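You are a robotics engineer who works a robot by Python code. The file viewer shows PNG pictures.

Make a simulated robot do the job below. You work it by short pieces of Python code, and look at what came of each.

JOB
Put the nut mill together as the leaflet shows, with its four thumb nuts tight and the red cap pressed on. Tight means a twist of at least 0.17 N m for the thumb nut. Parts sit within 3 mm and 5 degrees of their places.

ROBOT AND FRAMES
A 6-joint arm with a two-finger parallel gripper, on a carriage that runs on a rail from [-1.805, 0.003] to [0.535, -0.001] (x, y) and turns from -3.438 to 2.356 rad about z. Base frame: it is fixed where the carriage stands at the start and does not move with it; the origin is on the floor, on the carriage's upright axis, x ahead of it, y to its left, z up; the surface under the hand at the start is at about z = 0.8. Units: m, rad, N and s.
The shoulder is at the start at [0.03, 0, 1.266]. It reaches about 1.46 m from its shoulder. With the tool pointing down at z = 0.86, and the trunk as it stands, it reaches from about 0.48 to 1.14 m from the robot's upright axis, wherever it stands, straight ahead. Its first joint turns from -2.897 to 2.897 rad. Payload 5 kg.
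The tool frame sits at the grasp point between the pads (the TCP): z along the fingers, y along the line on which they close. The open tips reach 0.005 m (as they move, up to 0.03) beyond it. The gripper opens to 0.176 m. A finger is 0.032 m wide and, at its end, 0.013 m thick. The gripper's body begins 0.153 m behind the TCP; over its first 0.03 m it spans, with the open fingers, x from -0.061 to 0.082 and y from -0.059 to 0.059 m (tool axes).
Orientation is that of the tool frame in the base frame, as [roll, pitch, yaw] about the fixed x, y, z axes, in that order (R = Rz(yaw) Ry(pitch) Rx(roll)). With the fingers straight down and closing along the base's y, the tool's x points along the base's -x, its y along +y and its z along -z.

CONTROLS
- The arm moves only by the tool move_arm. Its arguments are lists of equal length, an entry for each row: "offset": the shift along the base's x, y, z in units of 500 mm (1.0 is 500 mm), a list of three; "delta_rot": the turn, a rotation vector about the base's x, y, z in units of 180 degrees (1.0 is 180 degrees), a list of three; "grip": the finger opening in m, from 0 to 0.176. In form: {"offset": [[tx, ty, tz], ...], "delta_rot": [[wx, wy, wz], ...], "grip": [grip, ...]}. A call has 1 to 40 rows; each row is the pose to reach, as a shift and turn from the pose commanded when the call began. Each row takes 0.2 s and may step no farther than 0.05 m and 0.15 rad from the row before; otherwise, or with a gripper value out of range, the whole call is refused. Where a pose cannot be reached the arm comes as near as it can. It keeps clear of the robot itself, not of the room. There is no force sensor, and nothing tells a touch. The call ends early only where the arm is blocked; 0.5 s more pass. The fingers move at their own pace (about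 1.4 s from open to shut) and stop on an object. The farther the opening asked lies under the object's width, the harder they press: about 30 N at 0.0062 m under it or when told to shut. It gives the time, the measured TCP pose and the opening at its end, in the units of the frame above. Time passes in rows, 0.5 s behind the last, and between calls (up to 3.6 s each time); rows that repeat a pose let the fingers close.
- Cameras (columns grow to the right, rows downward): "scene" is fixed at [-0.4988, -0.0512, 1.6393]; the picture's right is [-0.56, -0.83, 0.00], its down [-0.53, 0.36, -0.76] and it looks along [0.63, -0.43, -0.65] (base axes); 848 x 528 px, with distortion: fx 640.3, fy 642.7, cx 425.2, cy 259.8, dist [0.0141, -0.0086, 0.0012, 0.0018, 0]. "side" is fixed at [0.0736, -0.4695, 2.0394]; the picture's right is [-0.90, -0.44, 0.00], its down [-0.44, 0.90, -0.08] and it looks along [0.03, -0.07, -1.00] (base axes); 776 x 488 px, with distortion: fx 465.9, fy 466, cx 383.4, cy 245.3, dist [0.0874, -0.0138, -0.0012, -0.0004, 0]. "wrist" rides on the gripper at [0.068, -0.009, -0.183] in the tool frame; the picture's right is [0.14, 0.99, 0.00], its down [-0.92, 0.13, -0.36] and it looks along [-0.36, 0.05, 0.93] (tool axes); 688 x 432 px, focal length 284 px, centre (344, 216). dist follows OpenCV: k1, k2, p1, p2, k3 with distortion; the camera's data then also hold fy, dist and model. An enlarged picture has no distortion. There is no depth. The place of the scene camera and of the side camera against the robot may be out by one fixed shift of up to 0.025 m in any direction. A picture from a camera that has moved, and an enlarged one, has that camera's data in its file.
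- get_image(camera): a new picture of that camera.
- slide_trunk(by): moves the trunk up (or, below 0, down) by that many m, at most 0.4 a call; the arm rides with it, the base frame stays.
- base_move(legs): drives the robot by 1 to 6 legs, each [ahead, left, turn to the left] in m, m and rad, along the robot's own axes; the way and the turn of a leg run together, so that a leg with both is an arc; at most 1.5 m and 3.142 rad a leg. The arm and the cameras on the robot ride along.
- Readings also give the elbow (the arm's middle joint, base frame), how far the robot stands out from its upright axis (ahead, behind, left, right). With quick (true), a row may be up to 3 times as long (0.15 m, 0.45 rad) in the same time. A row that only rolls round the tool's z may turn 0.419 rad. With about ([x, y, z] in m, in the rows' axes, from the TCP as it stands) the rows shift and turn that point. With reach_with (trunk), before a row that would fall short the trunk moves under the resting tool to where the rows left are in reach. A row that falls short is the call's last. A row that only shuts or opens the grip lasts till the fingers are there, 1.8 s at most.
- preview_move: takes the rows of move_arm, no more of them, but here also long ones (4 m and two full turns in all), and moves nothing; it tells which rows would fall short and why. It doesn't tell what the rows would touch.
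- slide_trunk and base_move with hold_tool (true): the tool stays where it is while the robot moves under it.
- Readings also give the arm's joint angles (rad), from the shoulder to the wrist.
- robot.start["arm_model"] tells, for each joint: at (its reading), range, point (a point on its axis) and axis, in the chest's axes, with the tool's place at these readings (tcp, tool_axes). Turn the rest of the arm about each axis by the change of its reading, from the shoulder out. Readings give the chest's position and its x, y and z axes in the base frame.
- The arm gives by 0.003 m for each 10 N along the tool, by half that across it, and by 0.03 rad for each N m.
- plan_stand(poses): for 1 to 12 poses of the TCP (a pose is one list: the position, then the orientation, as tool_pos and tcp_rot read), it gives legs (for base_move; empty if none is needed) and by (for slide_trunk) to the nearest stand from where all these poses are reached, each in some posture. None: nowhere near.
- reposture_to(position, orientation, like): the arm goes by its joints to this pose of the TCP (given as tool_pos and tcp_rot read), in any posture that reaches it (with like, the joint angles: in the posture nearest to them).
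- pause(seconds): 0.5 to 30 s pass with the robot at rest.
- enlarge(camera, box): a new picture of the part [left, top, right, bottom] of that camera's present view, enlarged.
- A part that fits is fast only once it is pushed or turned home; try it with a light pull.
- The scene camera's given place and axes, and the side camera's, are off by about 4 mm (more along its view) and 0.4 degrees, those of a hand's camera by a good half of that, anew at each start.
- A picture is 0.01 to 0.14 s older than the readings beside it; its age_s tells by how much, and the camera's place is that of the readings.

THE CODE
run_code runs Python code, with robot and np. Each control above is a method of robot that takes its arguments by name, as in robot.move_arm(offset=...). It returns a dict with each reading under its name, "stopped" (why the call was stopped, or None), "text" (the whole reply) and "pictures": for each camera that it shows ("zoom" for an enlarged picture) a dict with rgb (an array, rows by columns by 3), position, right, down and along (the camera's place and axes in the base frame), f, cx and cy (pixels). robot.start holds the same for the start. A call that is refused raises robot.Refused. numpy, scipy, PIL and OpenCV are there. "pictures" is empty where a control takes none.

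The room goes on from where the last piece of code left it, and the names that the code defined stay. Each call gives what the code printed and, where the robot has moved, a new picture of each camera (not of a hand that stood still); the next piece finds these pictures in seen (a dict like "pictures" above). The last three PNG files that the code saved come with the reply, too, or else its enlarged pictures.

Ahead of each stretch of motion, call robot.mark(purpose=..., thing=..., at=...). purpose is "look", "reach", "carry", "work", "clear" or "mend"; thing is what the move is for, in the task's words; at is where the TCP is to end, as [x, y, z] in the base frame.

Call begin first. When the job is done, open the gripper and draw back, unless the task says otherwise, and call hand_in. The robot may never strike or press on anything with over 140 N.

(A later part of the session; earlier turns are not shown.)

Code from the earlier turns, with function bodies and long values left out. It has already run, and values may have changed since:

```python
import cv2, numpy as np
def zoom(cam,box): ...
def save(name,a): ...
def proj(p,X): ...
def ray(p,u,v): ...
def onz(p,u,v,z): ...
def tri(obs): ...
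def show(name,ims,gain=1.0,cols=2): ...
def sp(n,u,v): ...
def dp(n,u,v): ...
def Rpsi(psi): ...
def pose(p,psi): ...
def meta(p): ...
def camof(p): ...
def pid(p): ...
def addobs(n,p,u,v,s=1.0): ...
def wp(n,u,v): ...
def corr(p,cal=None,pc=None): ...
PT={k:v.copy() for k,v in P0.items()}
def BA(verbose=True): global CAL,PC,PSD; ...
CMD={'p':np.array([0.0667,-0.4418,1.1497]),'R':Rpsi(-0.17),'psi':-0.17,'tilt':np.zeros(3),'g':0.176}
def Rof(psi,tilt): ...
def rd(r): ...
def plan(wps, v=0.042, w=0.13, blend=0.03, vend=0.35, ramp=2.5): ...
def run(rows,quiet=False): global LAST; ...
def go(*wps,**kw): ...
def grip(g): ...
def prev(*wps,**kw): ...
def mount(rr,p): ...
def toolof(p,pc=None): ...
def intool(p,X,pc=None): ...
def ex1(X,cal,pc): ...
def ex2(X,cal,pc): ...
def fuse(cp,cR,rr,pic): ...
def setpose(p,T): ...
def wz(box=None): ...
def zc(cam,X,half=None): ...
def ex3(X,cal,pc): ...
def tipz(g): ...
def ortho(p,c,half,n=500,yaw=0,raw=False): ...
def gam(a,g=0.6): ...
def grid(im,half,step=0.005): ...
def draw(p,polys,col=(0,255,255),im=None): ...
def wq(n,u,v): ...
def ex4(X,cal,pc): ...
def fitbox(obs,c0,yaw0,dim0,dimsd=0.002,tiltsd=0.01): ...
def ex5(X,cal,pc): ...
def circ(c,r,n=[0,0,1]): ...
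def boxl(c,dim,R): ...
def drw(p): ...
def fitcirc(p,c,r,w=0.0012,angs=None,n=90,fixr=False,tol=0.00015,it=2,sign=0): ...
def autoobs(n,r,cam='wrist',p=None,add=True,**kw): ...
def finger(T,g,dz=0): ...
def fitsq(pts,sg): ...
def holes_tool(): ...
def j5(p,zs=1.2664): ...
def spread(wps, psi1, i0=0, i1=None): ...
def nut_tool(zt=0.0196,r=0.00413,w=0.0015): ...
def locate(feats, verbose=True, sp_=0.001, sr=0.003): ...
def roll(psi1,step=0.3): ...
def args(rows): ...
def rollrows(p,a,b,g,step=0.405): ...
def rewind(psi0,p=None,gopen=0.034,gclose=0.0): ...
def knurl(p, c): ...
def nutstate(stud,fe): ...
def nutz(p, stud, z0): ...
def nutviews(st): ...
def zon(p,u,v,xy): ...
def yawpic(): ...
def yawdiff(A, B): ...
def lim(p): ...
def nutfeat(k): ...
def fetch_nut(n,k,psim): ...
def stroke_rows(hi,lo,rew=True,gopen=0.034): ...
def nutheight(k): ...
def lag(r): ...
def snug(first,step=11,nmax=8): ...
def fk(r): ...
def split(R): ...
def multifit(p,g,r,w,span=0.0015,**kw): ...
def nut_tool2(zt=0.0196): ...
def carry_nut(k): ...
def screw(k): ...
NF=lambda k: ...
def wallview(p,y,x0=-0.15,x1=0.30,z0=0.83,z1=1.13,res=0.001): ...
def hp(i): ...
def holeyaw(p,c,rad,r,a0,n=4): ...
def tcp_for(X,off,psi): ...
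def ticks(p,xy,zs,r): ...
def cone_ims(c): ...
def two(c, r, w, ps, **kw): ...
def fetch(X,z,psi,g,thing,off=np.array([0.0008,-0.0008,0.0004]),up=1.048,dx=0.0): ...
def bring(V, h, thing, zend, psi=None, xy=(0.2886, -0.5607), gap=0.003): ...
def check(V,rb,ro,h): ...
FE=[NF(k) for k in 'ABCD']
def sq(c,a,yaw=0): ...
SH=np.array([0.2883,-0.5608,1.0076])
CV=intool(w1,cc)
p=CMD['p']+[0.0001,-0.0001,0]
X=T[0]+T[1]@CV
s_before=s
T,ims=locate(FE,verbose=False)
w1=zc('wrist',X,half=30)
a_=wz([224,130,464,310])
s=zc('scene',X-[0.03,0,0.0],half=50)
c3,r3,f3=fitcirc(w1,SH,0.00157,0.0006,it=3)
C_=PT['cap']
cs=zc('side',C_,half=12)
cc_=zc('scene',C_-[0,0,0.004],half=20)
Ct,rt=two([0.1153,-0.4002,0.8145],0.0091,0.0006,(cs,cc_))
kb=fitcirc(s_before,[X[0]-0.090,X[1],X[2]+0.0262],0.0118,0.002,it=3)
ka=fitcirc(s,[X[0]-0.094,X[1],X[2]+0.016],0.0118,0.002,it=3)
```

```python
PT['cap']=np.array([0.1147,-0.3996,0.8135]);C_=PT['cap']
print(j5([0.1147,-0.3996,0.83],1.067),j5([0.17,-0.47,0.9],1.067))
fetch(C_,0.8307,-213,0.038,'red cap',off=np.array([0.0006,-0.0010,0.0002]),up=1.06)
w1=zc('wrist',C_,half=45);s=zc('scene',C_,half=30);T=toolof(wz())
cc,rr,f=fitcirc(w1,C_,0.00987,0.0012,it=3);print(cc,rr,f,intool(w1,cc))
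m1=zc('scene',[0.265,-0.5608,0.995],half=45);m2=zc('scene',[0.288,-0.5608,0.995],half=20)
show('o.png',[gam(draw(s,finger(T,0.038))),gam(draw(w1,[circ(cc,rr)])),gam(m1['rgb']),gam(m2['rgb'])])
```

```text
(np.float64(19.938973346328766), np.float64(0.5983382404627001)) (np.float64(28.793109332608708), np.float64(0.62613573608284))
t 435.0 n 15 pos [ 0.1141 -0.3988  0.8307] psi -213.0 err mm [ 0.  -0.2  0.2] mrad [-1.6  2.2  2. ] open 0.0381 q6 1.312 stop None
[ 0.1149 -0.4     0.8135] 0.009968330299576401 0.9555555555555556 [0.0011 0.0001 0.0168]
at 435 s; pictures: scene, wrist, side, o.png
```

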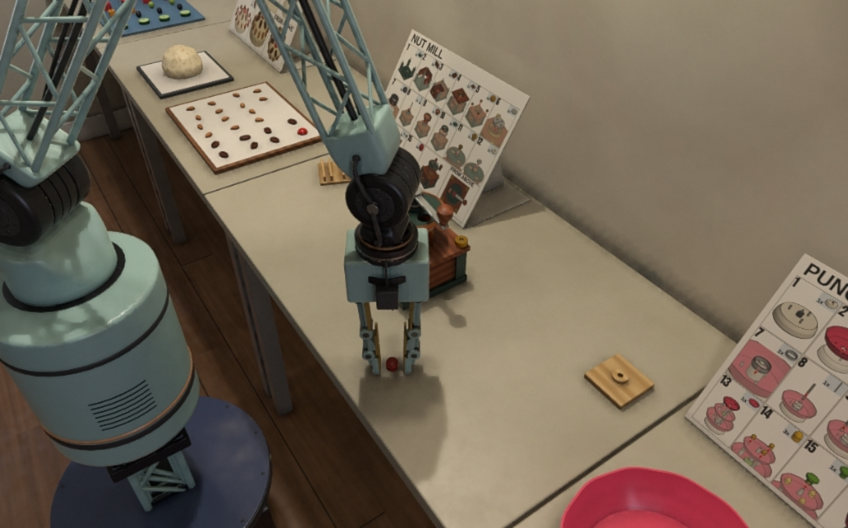

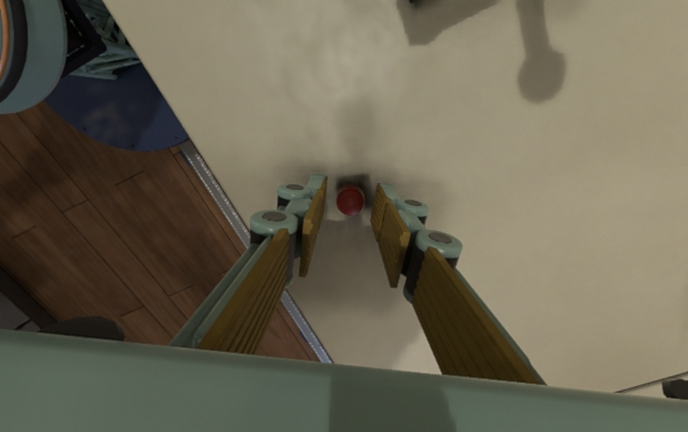

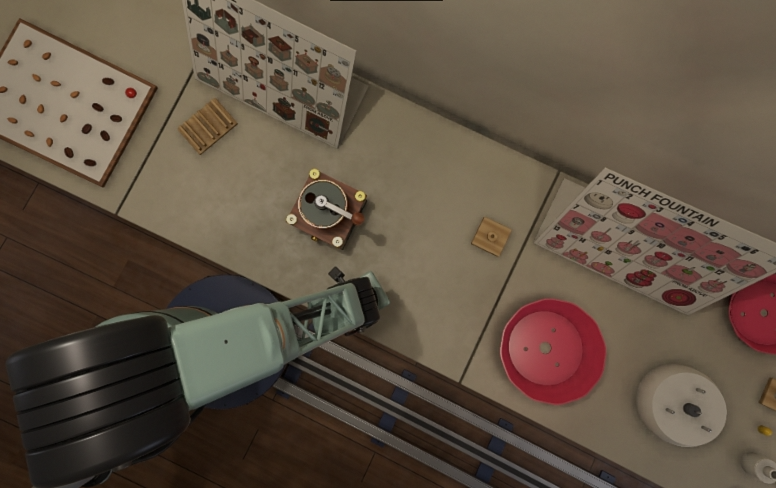

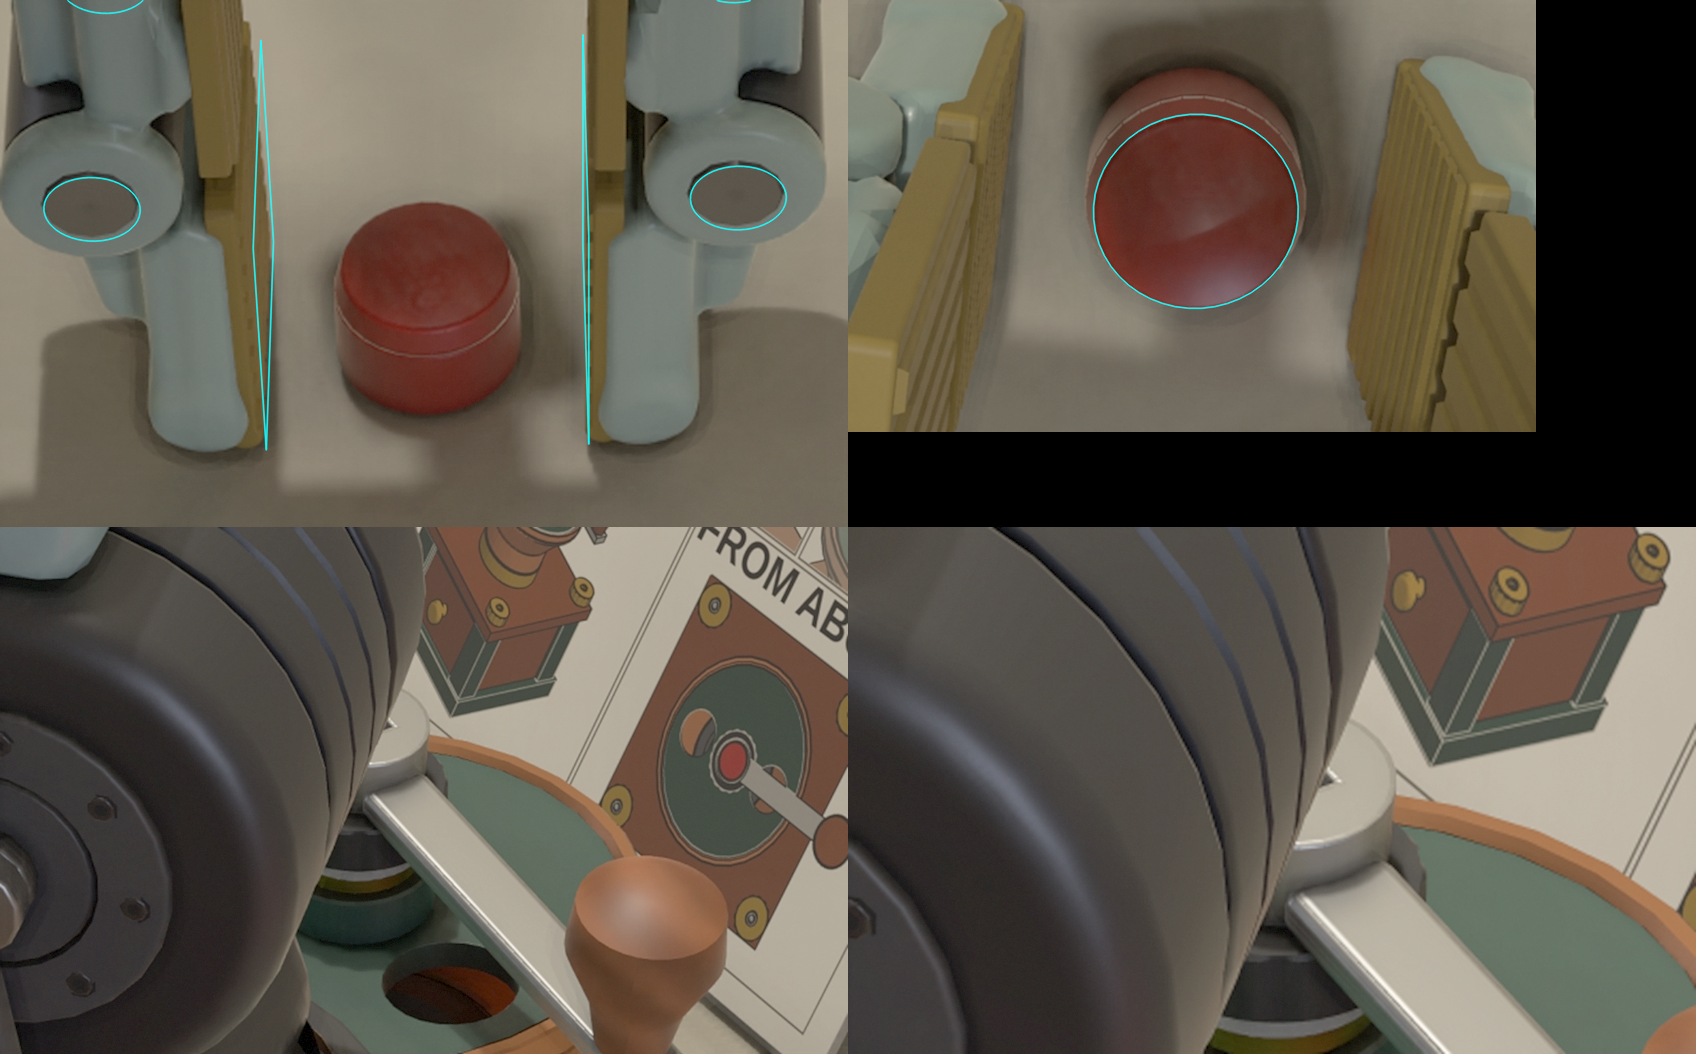

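```python
grip(0.0)
w1=zc('wrist',C_,half=35);T=toolof(wz())
cc,rr,f=fitcirc(w1,C_,0.00995,0.0008,it=3);PV=intool(w1,cc);print(cc,rr,f,PV)
d1=zc('side',[0.288,-0.5608,1.0],half=13);d2=zc('side',[0.275,-0.5608,0.95],half=62)
for k in 'ABCD':
    X_,r_,w_=NF(k);p_=zc('side',X_,half=13);c_,rr_,f_=fitcirc(p_,X_,r_,0.0012,it=3);print(k,np.round((c_-X_)*1000,2),round(rr_*1000,2),f_)
show('o.png',[gam(draw(w1,[circ(cc,rr)])),gam(grid(ortho(d1,[0.2868,-0.5606,1.0076],0.016,527),0.016,0.002)),gam(d2['rgb'])])
```

```text
t 435.7 n 1 pos [ 0.1142 -0.399   0.8306] psi -213.0 err mm [ 0.1 -0.4  0.1] mrad [-1.6  2.2  2. ] open 0.0214 q6 1.311 stop None
[ 0.1147 -0.3998  0.8135] 0.01001365697192353 0.8555555555555555 [ 0.0007 -0.0001  0.0168]
A [-0.33  0.21  0.  ] 11.93 1.0
B [-0.25  0.25  0.  ] 11.94 1.0
C [-0.13  0.18  0.  ] 11.94 1.0
D [-0.33  0.12  0.  ] 11.94 1.0
at 436 s; pictures: scene, wrist, side, o.png
```

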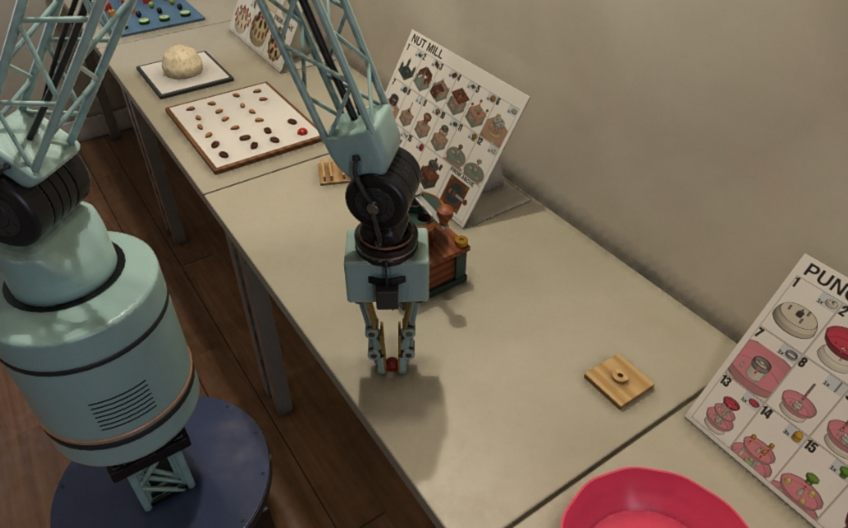

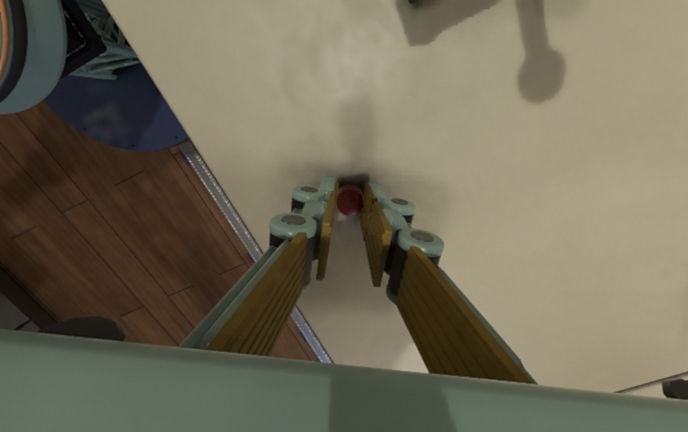

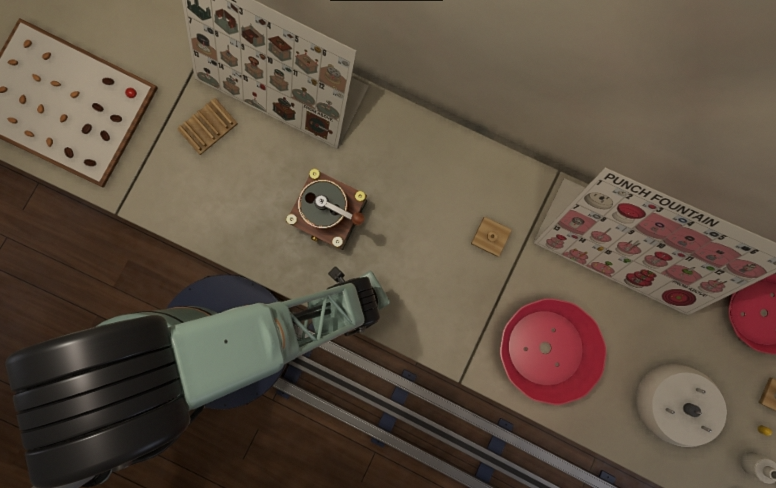

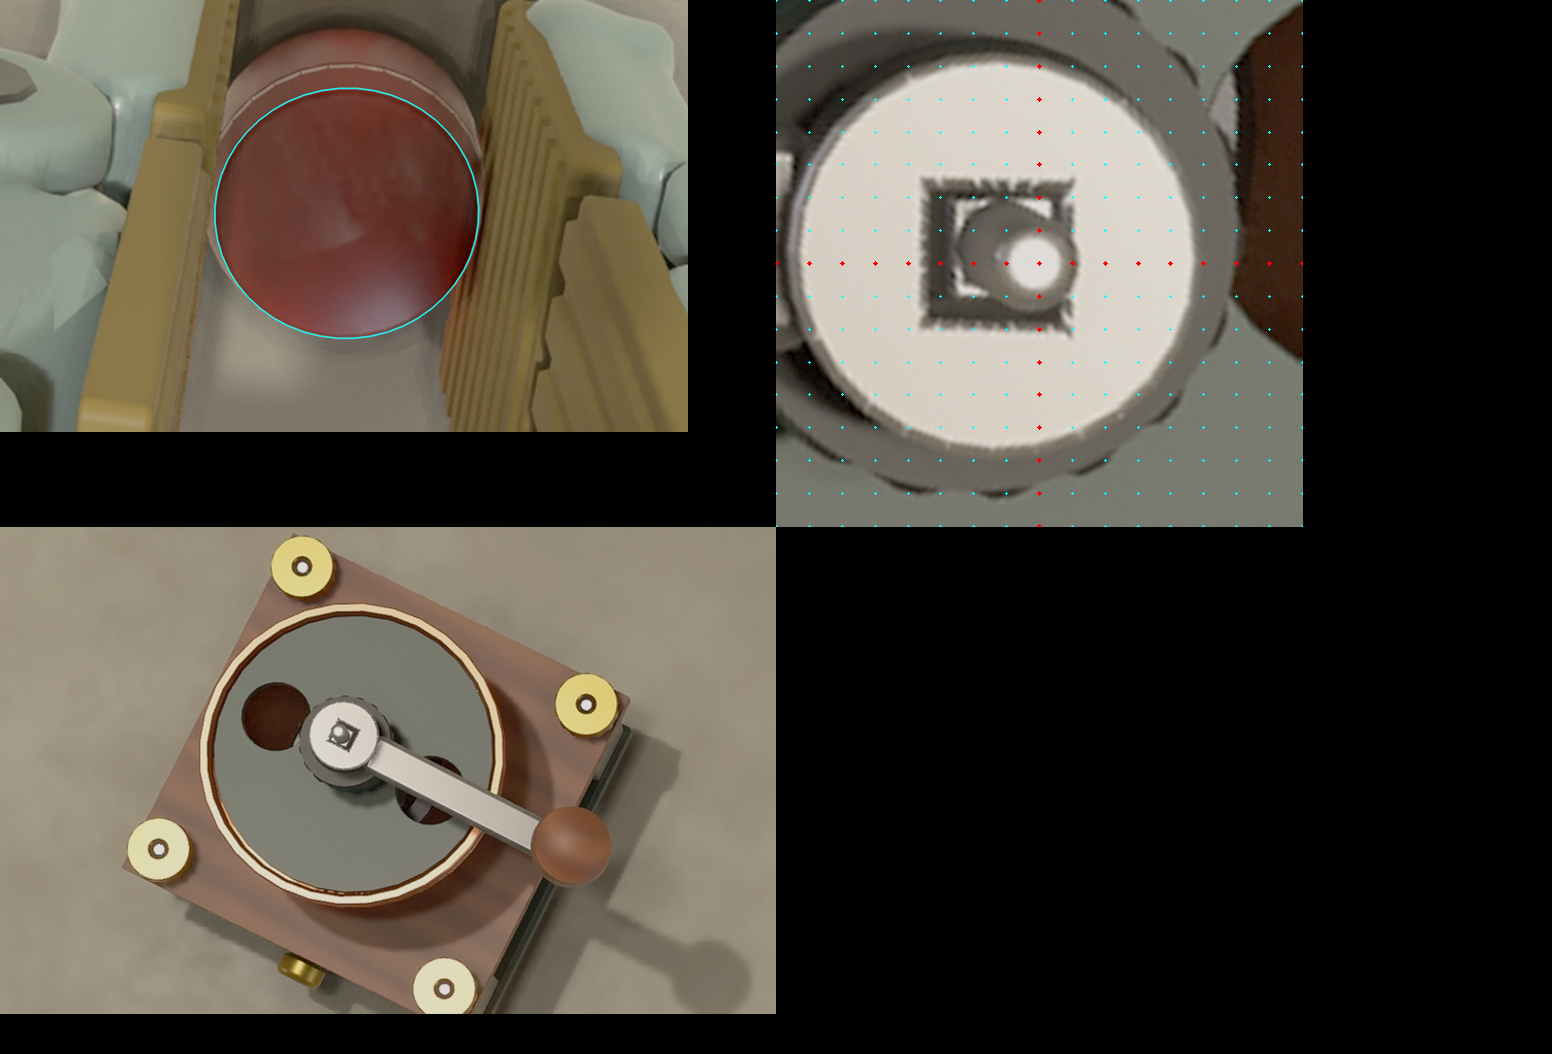

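```python
SH=np.array([0.2868,-0.5608,1.0076]);OFF=np.array([0.0006,-0.0011,0])
bring(PV,0.015,'red cap',1.026,xy=SH[:2])
T,ims=locate(FE)
X=T[0]+T[1]@PV;w1=zc('wrist',X-[0,0,0.005],half=40);s=zc('scene',X-[0,0,0.018],half=24)
c2,rr,f=fitcirc(w1,X,0.00998,0.0006,it=3);print('cap',c2,rr,f,intool(w1,c2),'pred',X)
print('scene',fitcirc(s,X,0.0098,0.001,it=3))
show('o.png',[gam(draw(s,[circ(c2,0.0098),circ(c2-[0,0,0.015],0.0109),circ(SH-[0,0,0.006],0.00305)])),gam(draw(w1,[circ(c2,rr)]))])
```

```text
t 439.2 n 15 pos [ 0.2846 -0.5597  1.0428] psi -213.0 err mm [-0.9 -0.3  0.4] mrad [-1.6  2.2  2. ] open 0.0214 q6 1.7 stop None
  feat [ 0.3507 -0.6236  0.8988] d [-1.    0.16] r 11.97 inl 1.0 True
  feat [ 0.2256 -0.6233  0.8988] d [-1.11  0.28] r 11.94 inl 0.83 True
  feat [ 0.2259 -0.4982  0.8988] d [-0.58  0.29] r 11.57 inl 0.44 False
  feat [ 0.3511 -0.4985  0.8988] d [-0.87  0.23] r 11.94 inl 0.86 True
locate n 3 res [-0.1 -0.   0.1 -0.1  0.   0. ] tool-cmd mm [-0.03 -0.9  -0.14] mrad [-1.5 -0.1  1.8]
cap [ 0.2858 -0.5604  1.0255] 0.010071864928402577 0.7333333333333333 [ 0.0003 -0.0001  0.0168] pred [ 0.2862 -0.5606  1.0255]
scene (array([ 0.2863, -0.5609,  1.0255]), np.float64(0.009885583980149892), np.float64(0.7666666666666667))
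at 439 s; pictures: scene, wrist, side, o.png
```

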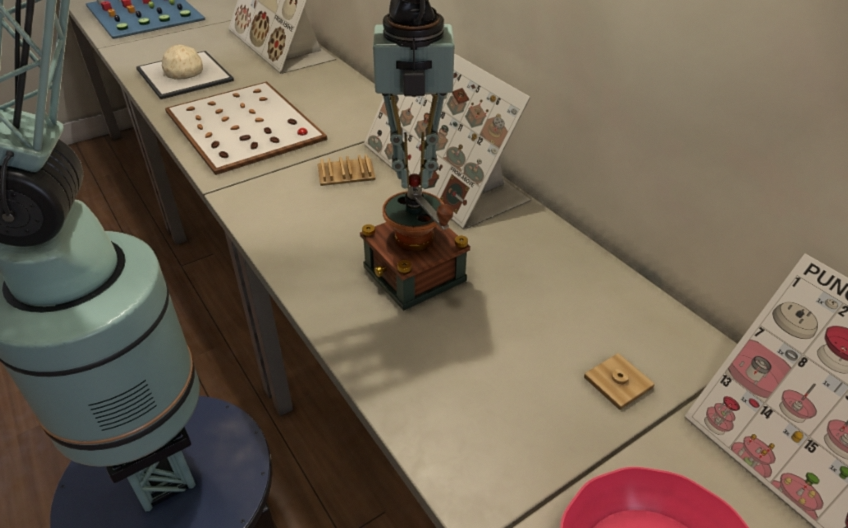

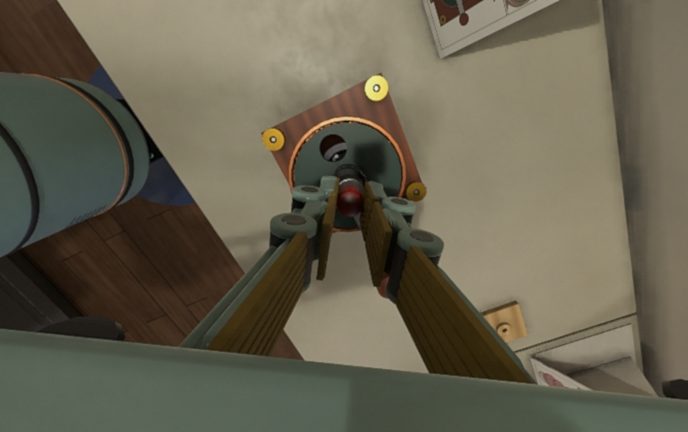

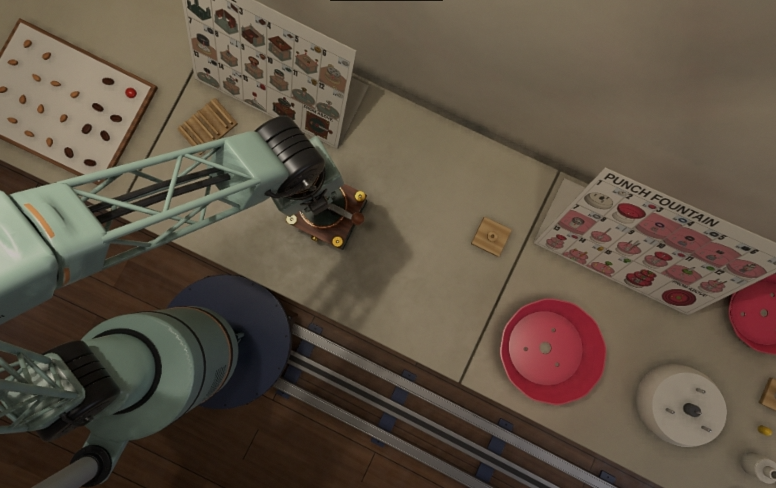

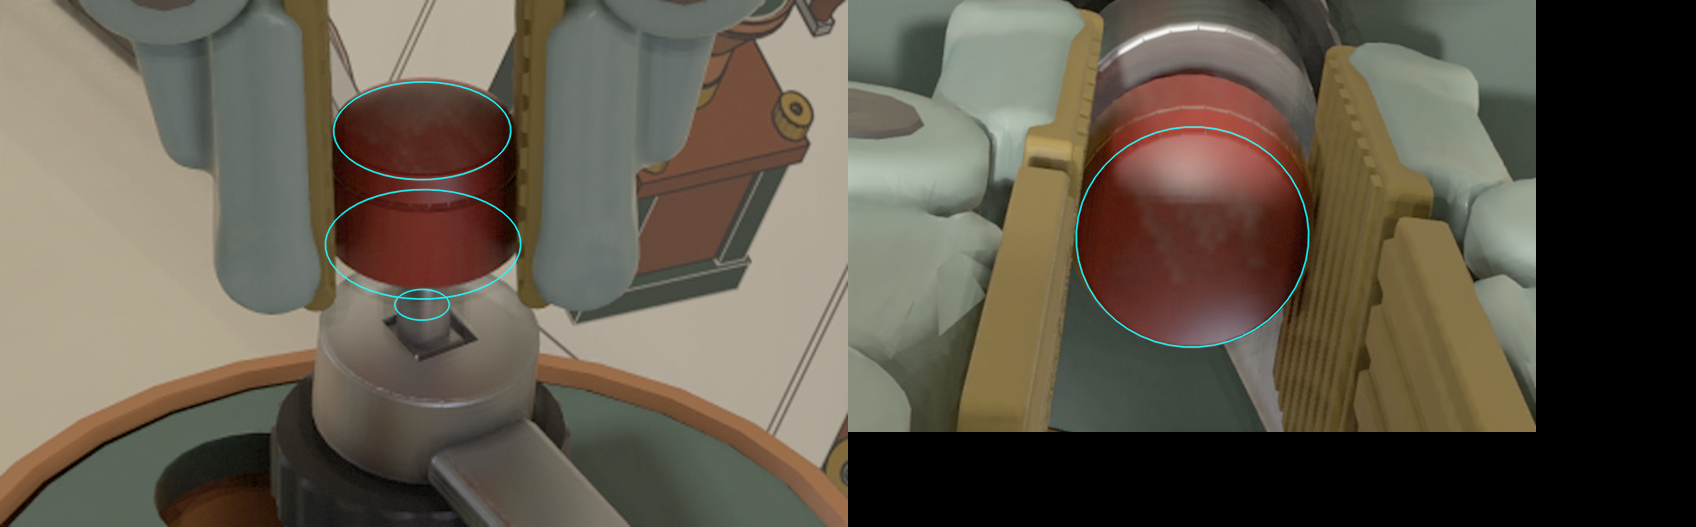

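```python
p0=CMD['p'].copy();pa=p0+[0.0004,-0.0001,0];pa[2]=1.0345
pb=pa+[0.0008,0,0];pb[2]=1.0258
robot.mark(purpose='work',thing='red cap',at=[float(v) for v in pb])
go(dict(p=pa,v=0.003),dict(p=pb,v=0.0025))
def capstate(tag=''):
    T,ims=locate(FE,verbose=False)
    X=T[0]+T[1]@PV;w1=zc('wrist',X-[0,0,0.005],half=40);s=zc('scene',[0.2875,-0.5608,1.0],half=24);s2=zc('scene',np.array([0.258,-0.5609,0.9973]),half=50)
    print('pred cap rim',X,'wrist fit',fitcirc(w1,X,0.00998,0.0006,it=3),'scene fit',fitcirc(s,X,0.0098,0.001,it=3))
    Hn=np.array([0.288,-0.5608,0.997])
    show('o.png',[gam(draw(s,[circ(X,0.0098),circ(Hn,0.0118)])),gam(draw(w1,[circ(X,0.00998)])),gam(draw(s2,[circ(kb[0],kb[1])]))])
    return s,s2
sA=capstate()
```

```text
t 440.9 n 8 pos [ 0.2885 -0.561   1.029 ] psi -213.0 err mm [ 1.8 -1.5  3.2] mrad [-1.4 -1.5  3. ] open 0.0214 q6 1.7 stop None
locate n 3 res [ 0.1 -0.1  0.3  0.  -0.4  0.1] tool-cmd mm [ 1.09 -1.27  2.62] mrad [-0.4 -1.7  2. ]
pred cap rim [ 0.2885 -0.5611  1.0116] wrist fit (array([ 0.2881, -0.5608,  1.0116]), np.float64(0.010088054168034457), np.float64(0.7)) scene fit (array([ 0.2889, -0.5617,  1.0116]), np.float64(0.00993611186875117), np.float64(0.7555555555555555))
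at 441 s; pictures: scene, wrist, side, o.png
```

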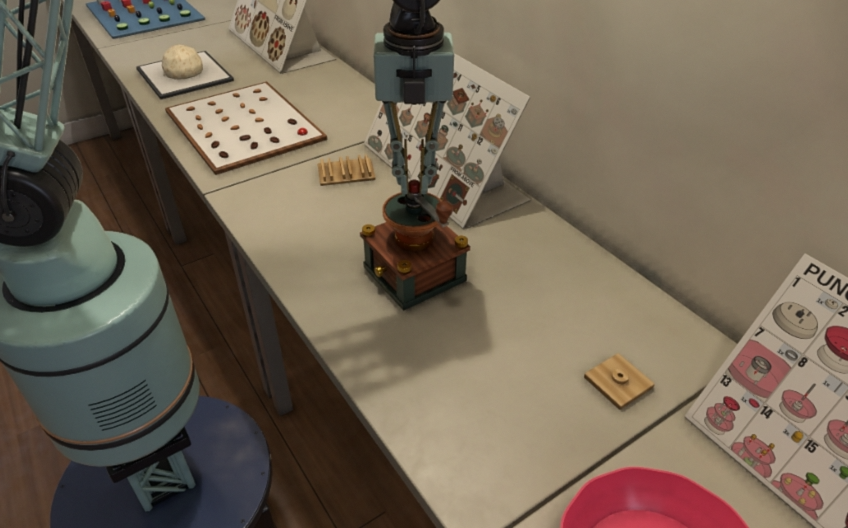

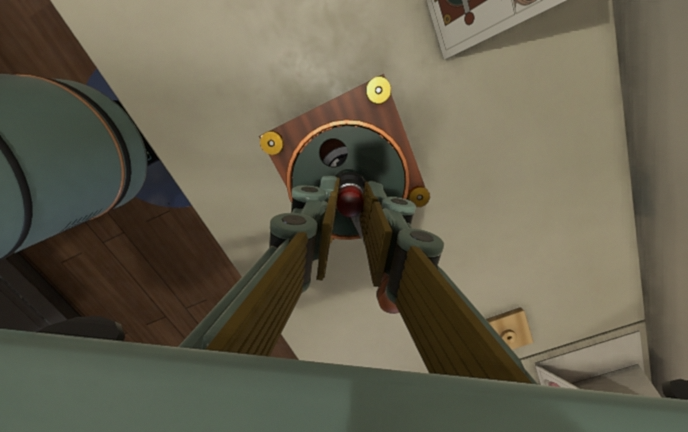

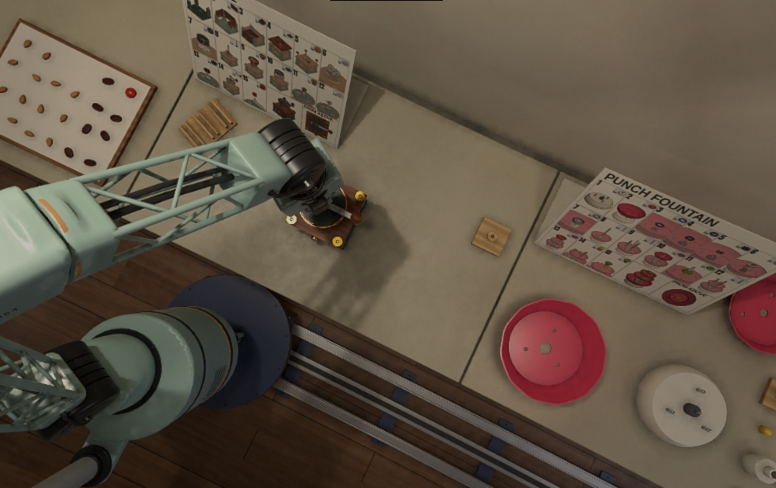

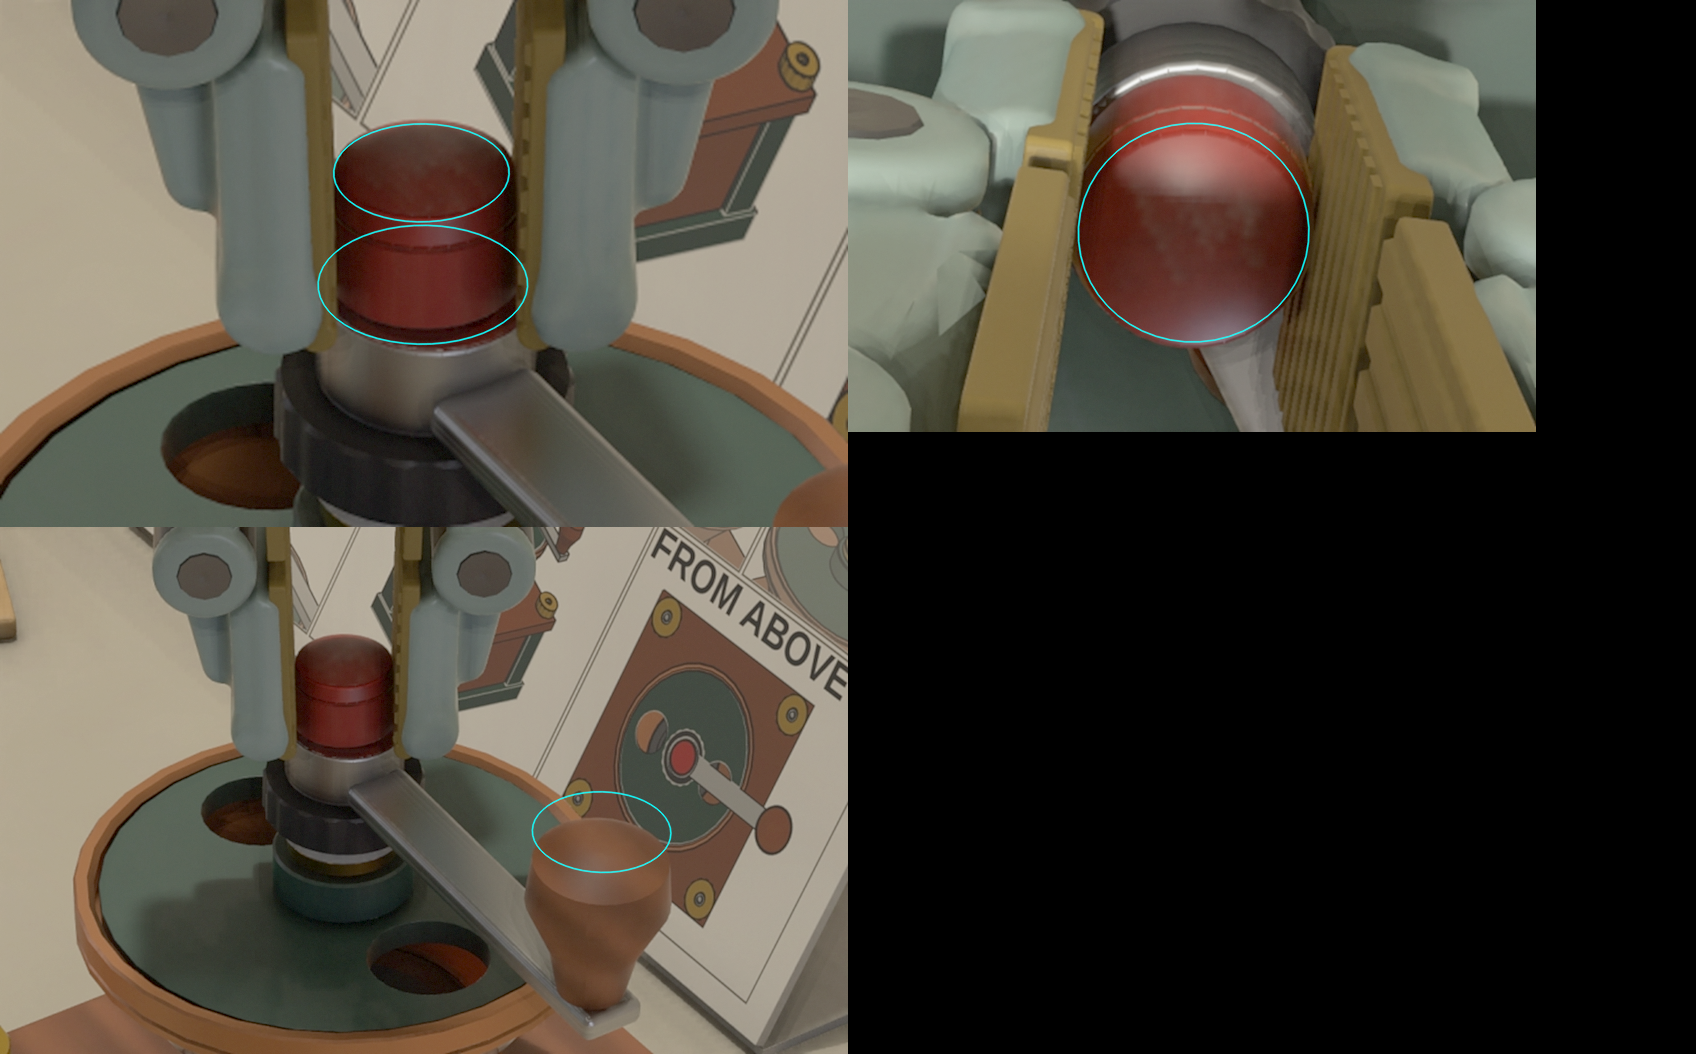

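```python
pc=CMD['p']+[-0.0002,0.0002,-0.004]
robot.mark(purpose='work',thing='red cap',at=[float(v) for v in pc])
go(dict(p=pc,v=0.0015))
sB=capstate()
```

```text
t 442.1 n 5 pos [ 0.2888 -0.5609  1.0289] psi -213.0 err mm [ 2.3 -1.6  7.1] mrad [-2.4 -0.8  2. ] open 0.0214 q6 1.7 stop None
locate n 3 res [ 0.1 -0.4  0.5  0.4 -0.7  0.1] tool-cmd mm [ 1.51 -1.5   6.25] mrad [-2.  -0.2  1.9]
pred cap rim [ 0.2887 -0.5611  1.0113] wrist fit (array([ 0.2881, -0.5608,  1.0113]), np.float64(0.009928163908667369), np.float64(0.7444444444444445)) scene fit (array([ 0.2896, -0.5618,  1.0113]), np.float64(0.00993611247856563), np.float64(0.8333333333333334))
at 442 s; pictures: scene, wrist, side, o.png
```

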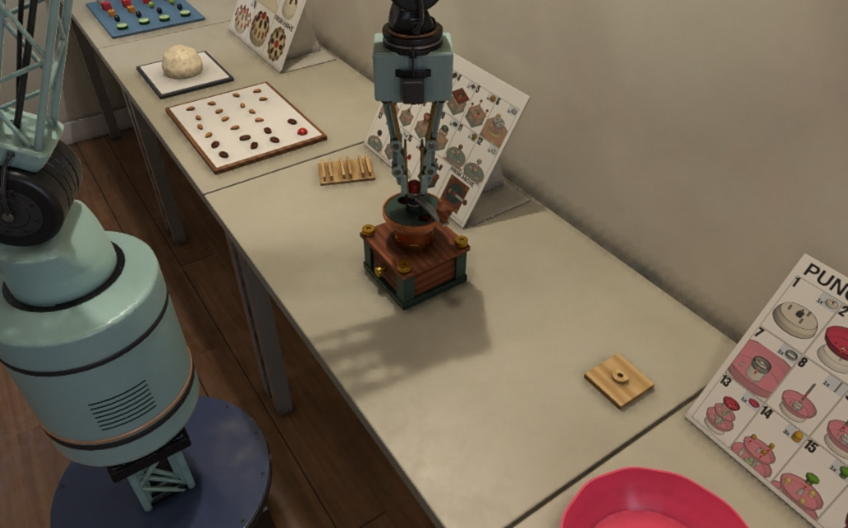

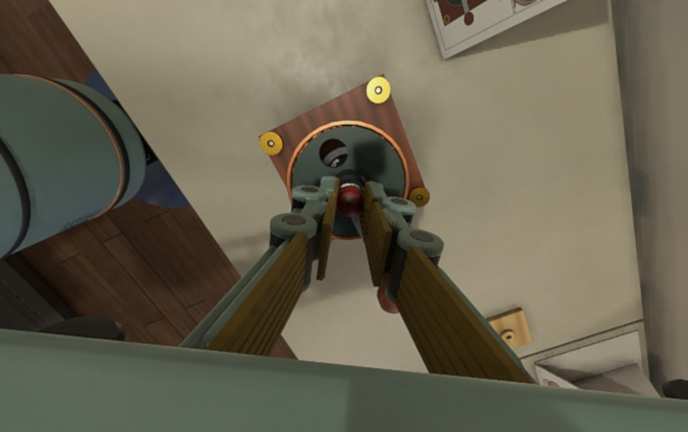

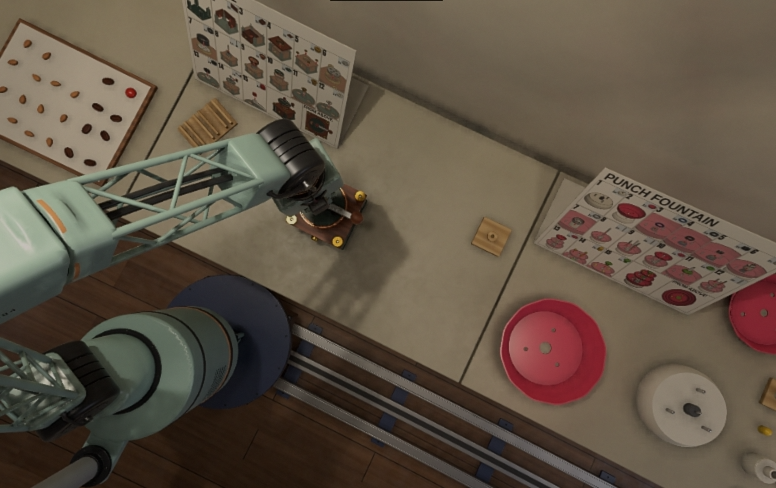

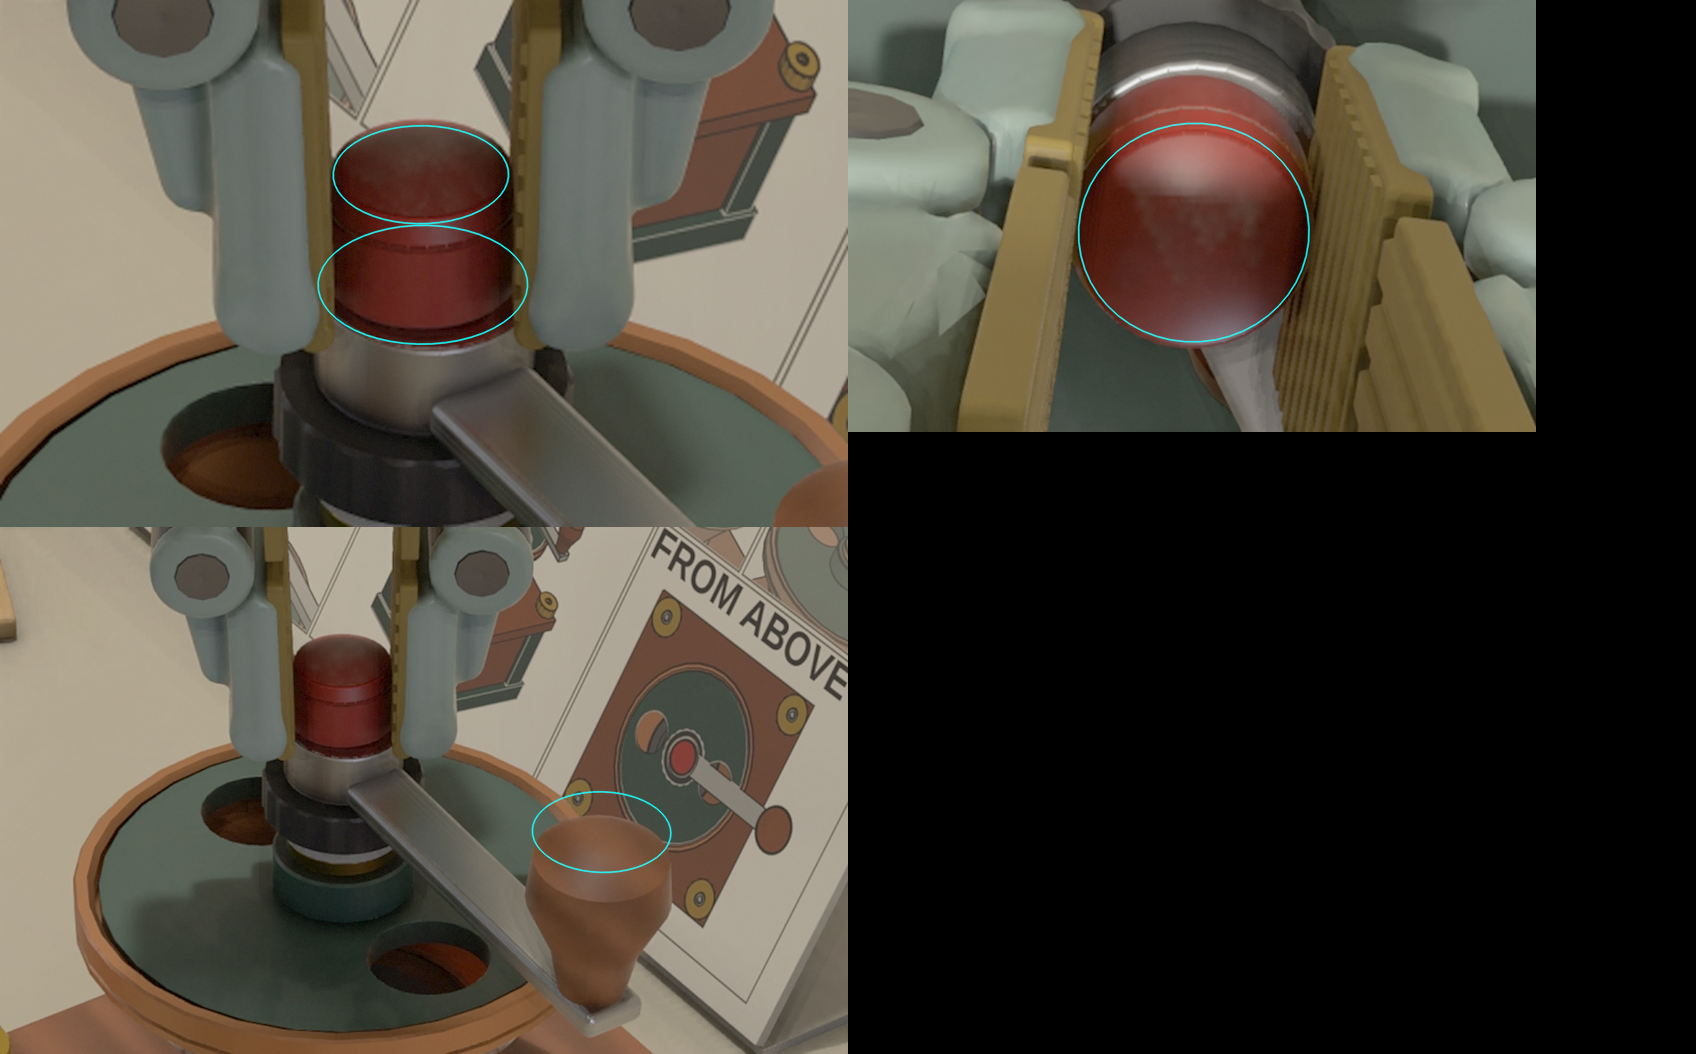

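```python
pd=CMD['p'].copy();pd[2]=1.0312
robot.mark(purpose='work',thing='red cap',at=[float(v) for v in pd])
go(dict(p=pd,v=0.003))
sC=capstate()
show('o.png',[gam(sB[0]['rgb']),gam(sC[0]['rgb']),gam(sB[1]['rgb']),gam(sC[1]['rgb'])])
```

```text
t 443.4 n 5 pos [ 0.2877 -0.56    1.0301] psi -213.0 err mm [ 1.2 -0.7 -1.1] mrad [-1.  -0.5  2. ] open 0.0214 q6 1.702 stop None
locate n 3 res [-0.2  0.   0.1 -0.1  0.1 -0. ] tool-cmd mm [ 0.93 -1.03 -0.93] mrad [-0.6 -0.6  1.5]
pred cap rim [ 0.2881 -0.5606  1.0135] wrist fit (array([ 0.2879, -0.5604,  1.0135]), np.float64(0.010096437227431239), np.float64(0.7333333333333333)) scene fit (array([ 0.2882, -0.5609,  1.0135]), np.float64(0.00992666162089116), np.float64(0.8111111111111111))
at 443 s; pictures: scene, wrist, side, o.png
```

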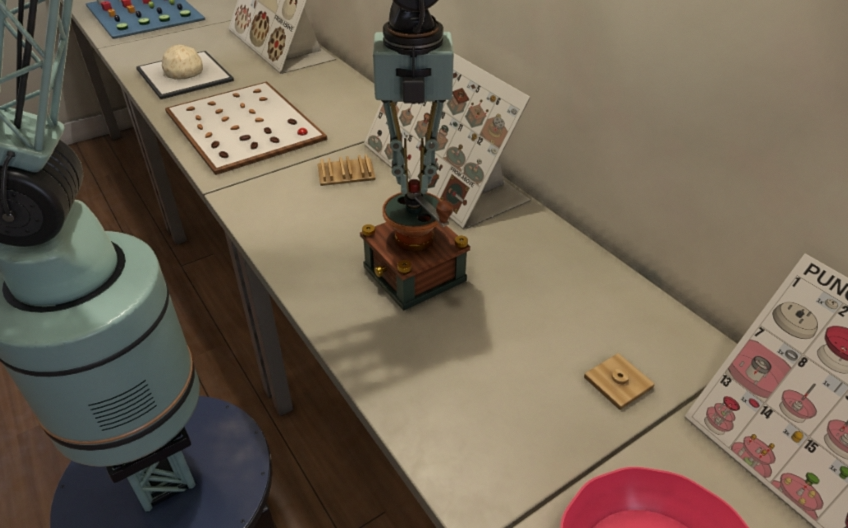

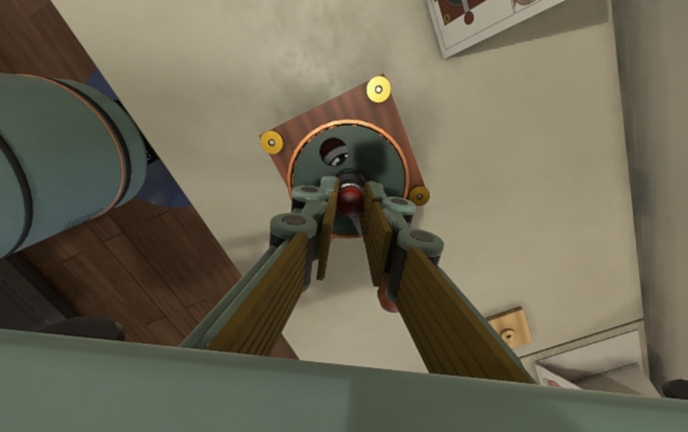

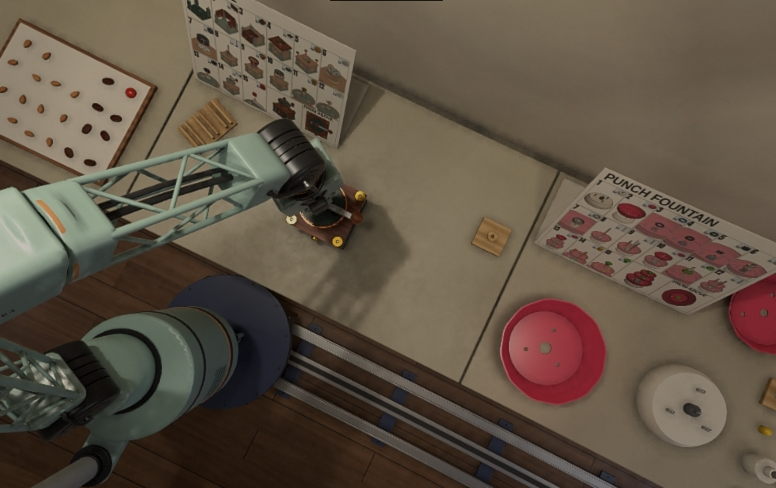

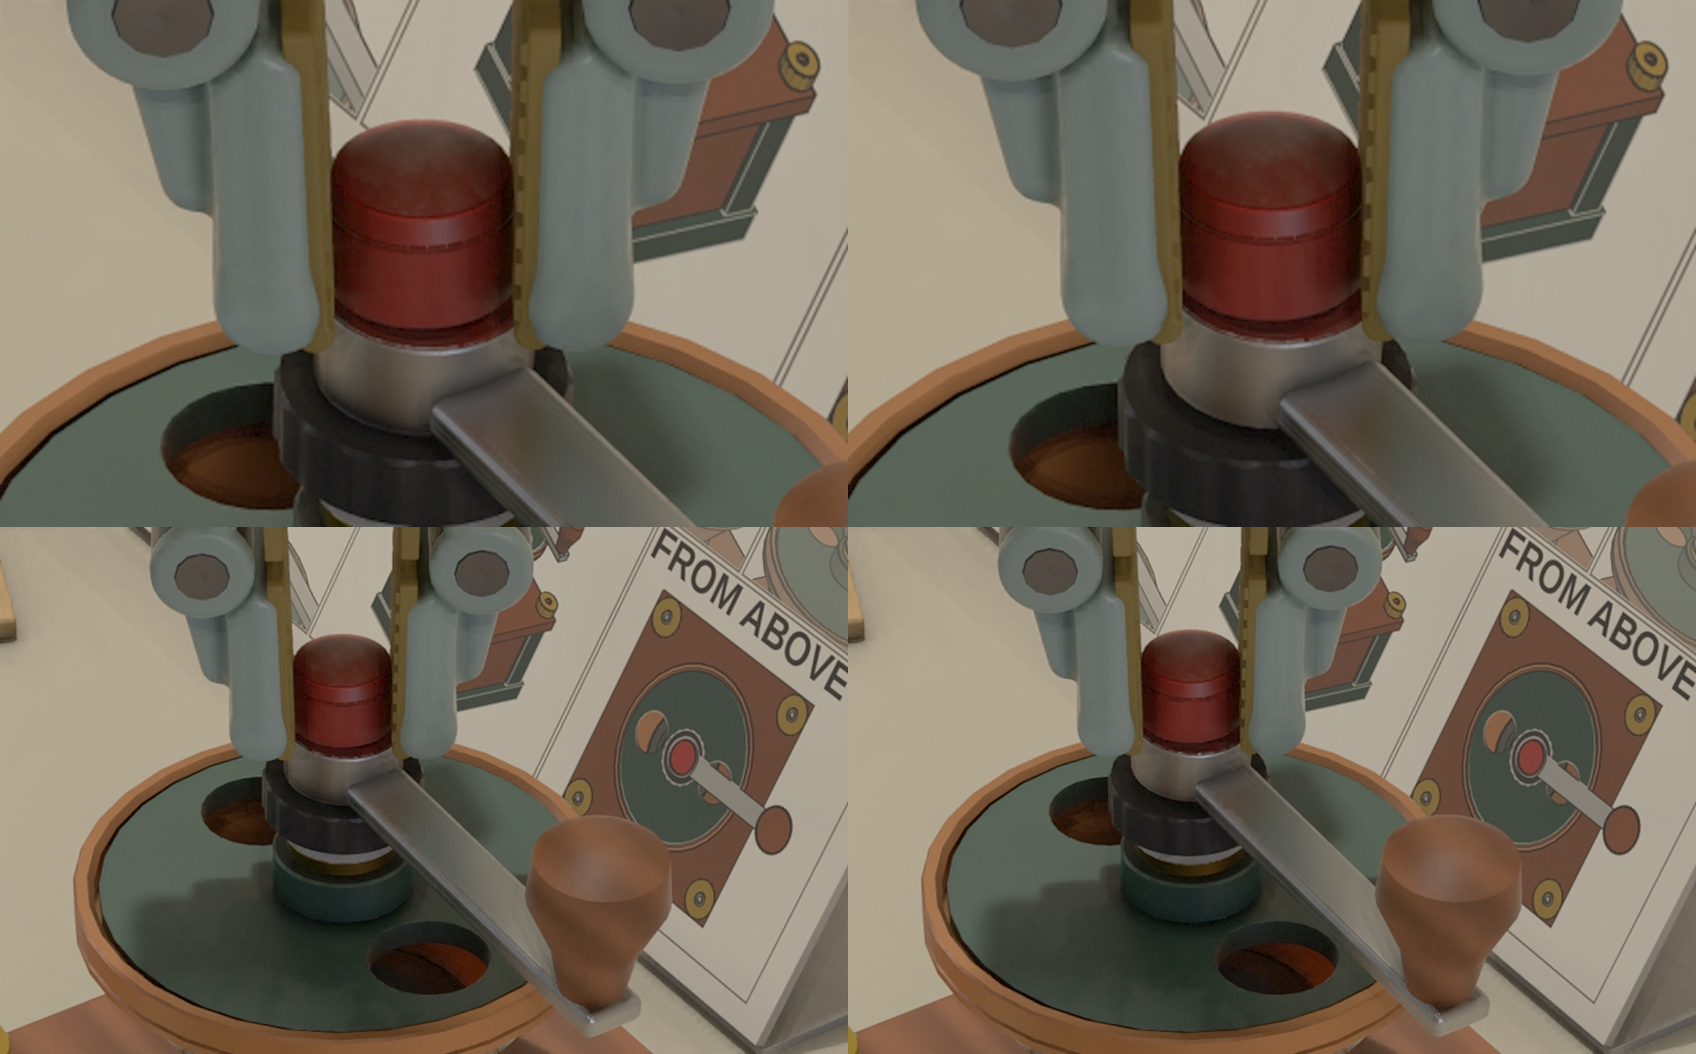

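```python
pe=CMD['p'].copy();pe[2]=1.0280
robot.mark(purpose='work',thing='red cap',at=[float(v) for v in pe])
go(dict(p=pe,v=0.003))
end=[0.42,-0.42,1.16]
robot.mark(purpose='clear',thing='red cap',at=end)
grip(0.05)
sD=zc('scene',np.array([0.258,-0.5609,0.9973]),half=50)
print(j5(end,1.067),lim(end))
go(dict(p=pe+[0,0,0.05],v=0.025),dict(p=end,g=0.07))
f1=zc('scene',[0.275,-0.56,0.915],half=115);f2=zc('side',[0.275,-0.5608,0.95],half=65);f3=zc('scene',np.array([0.258,-0.5609,0.9973]),half=50)
show('o.png',[gam(f1['rgb']),gam(f2['rgb']),gam(sD['rgb']),gam(draw(f3,[circ(kb[0],kb[1])]))])
```

```text
t 444.2 n 3 pos [ 0.2867 -0.5603  1.0297] psi -213.0 err mm [ 0.2 -1.   1.7] mrad [-1.9  0.   2. ] open 0.0214 q6 1.702 stop None
t 444.9 n 1 pos [ 0.2873 -0.5605  1.0286] psi -213.0 err mm [ 0.8 -1.2  0.6] mrad [-1.9  0.   2. ] open 0.0501 q6 1.702 stop None
(np.float64(56.15259771448021), np.float64(0.6111186136913193)) (np.float64(61.89971030522314), np.float64(-276.71834661709335))
t 447.2 n 9 pos [ 0.4197 -0.4194  1.1602] psi -213.0 err mm [-0.3  0.6  0.2] mrad [-6.1  6.3  5. ] open 0.0693 q6 1.845 stop None
at 447 s; pictures: scene, wrist, side, o.png
```

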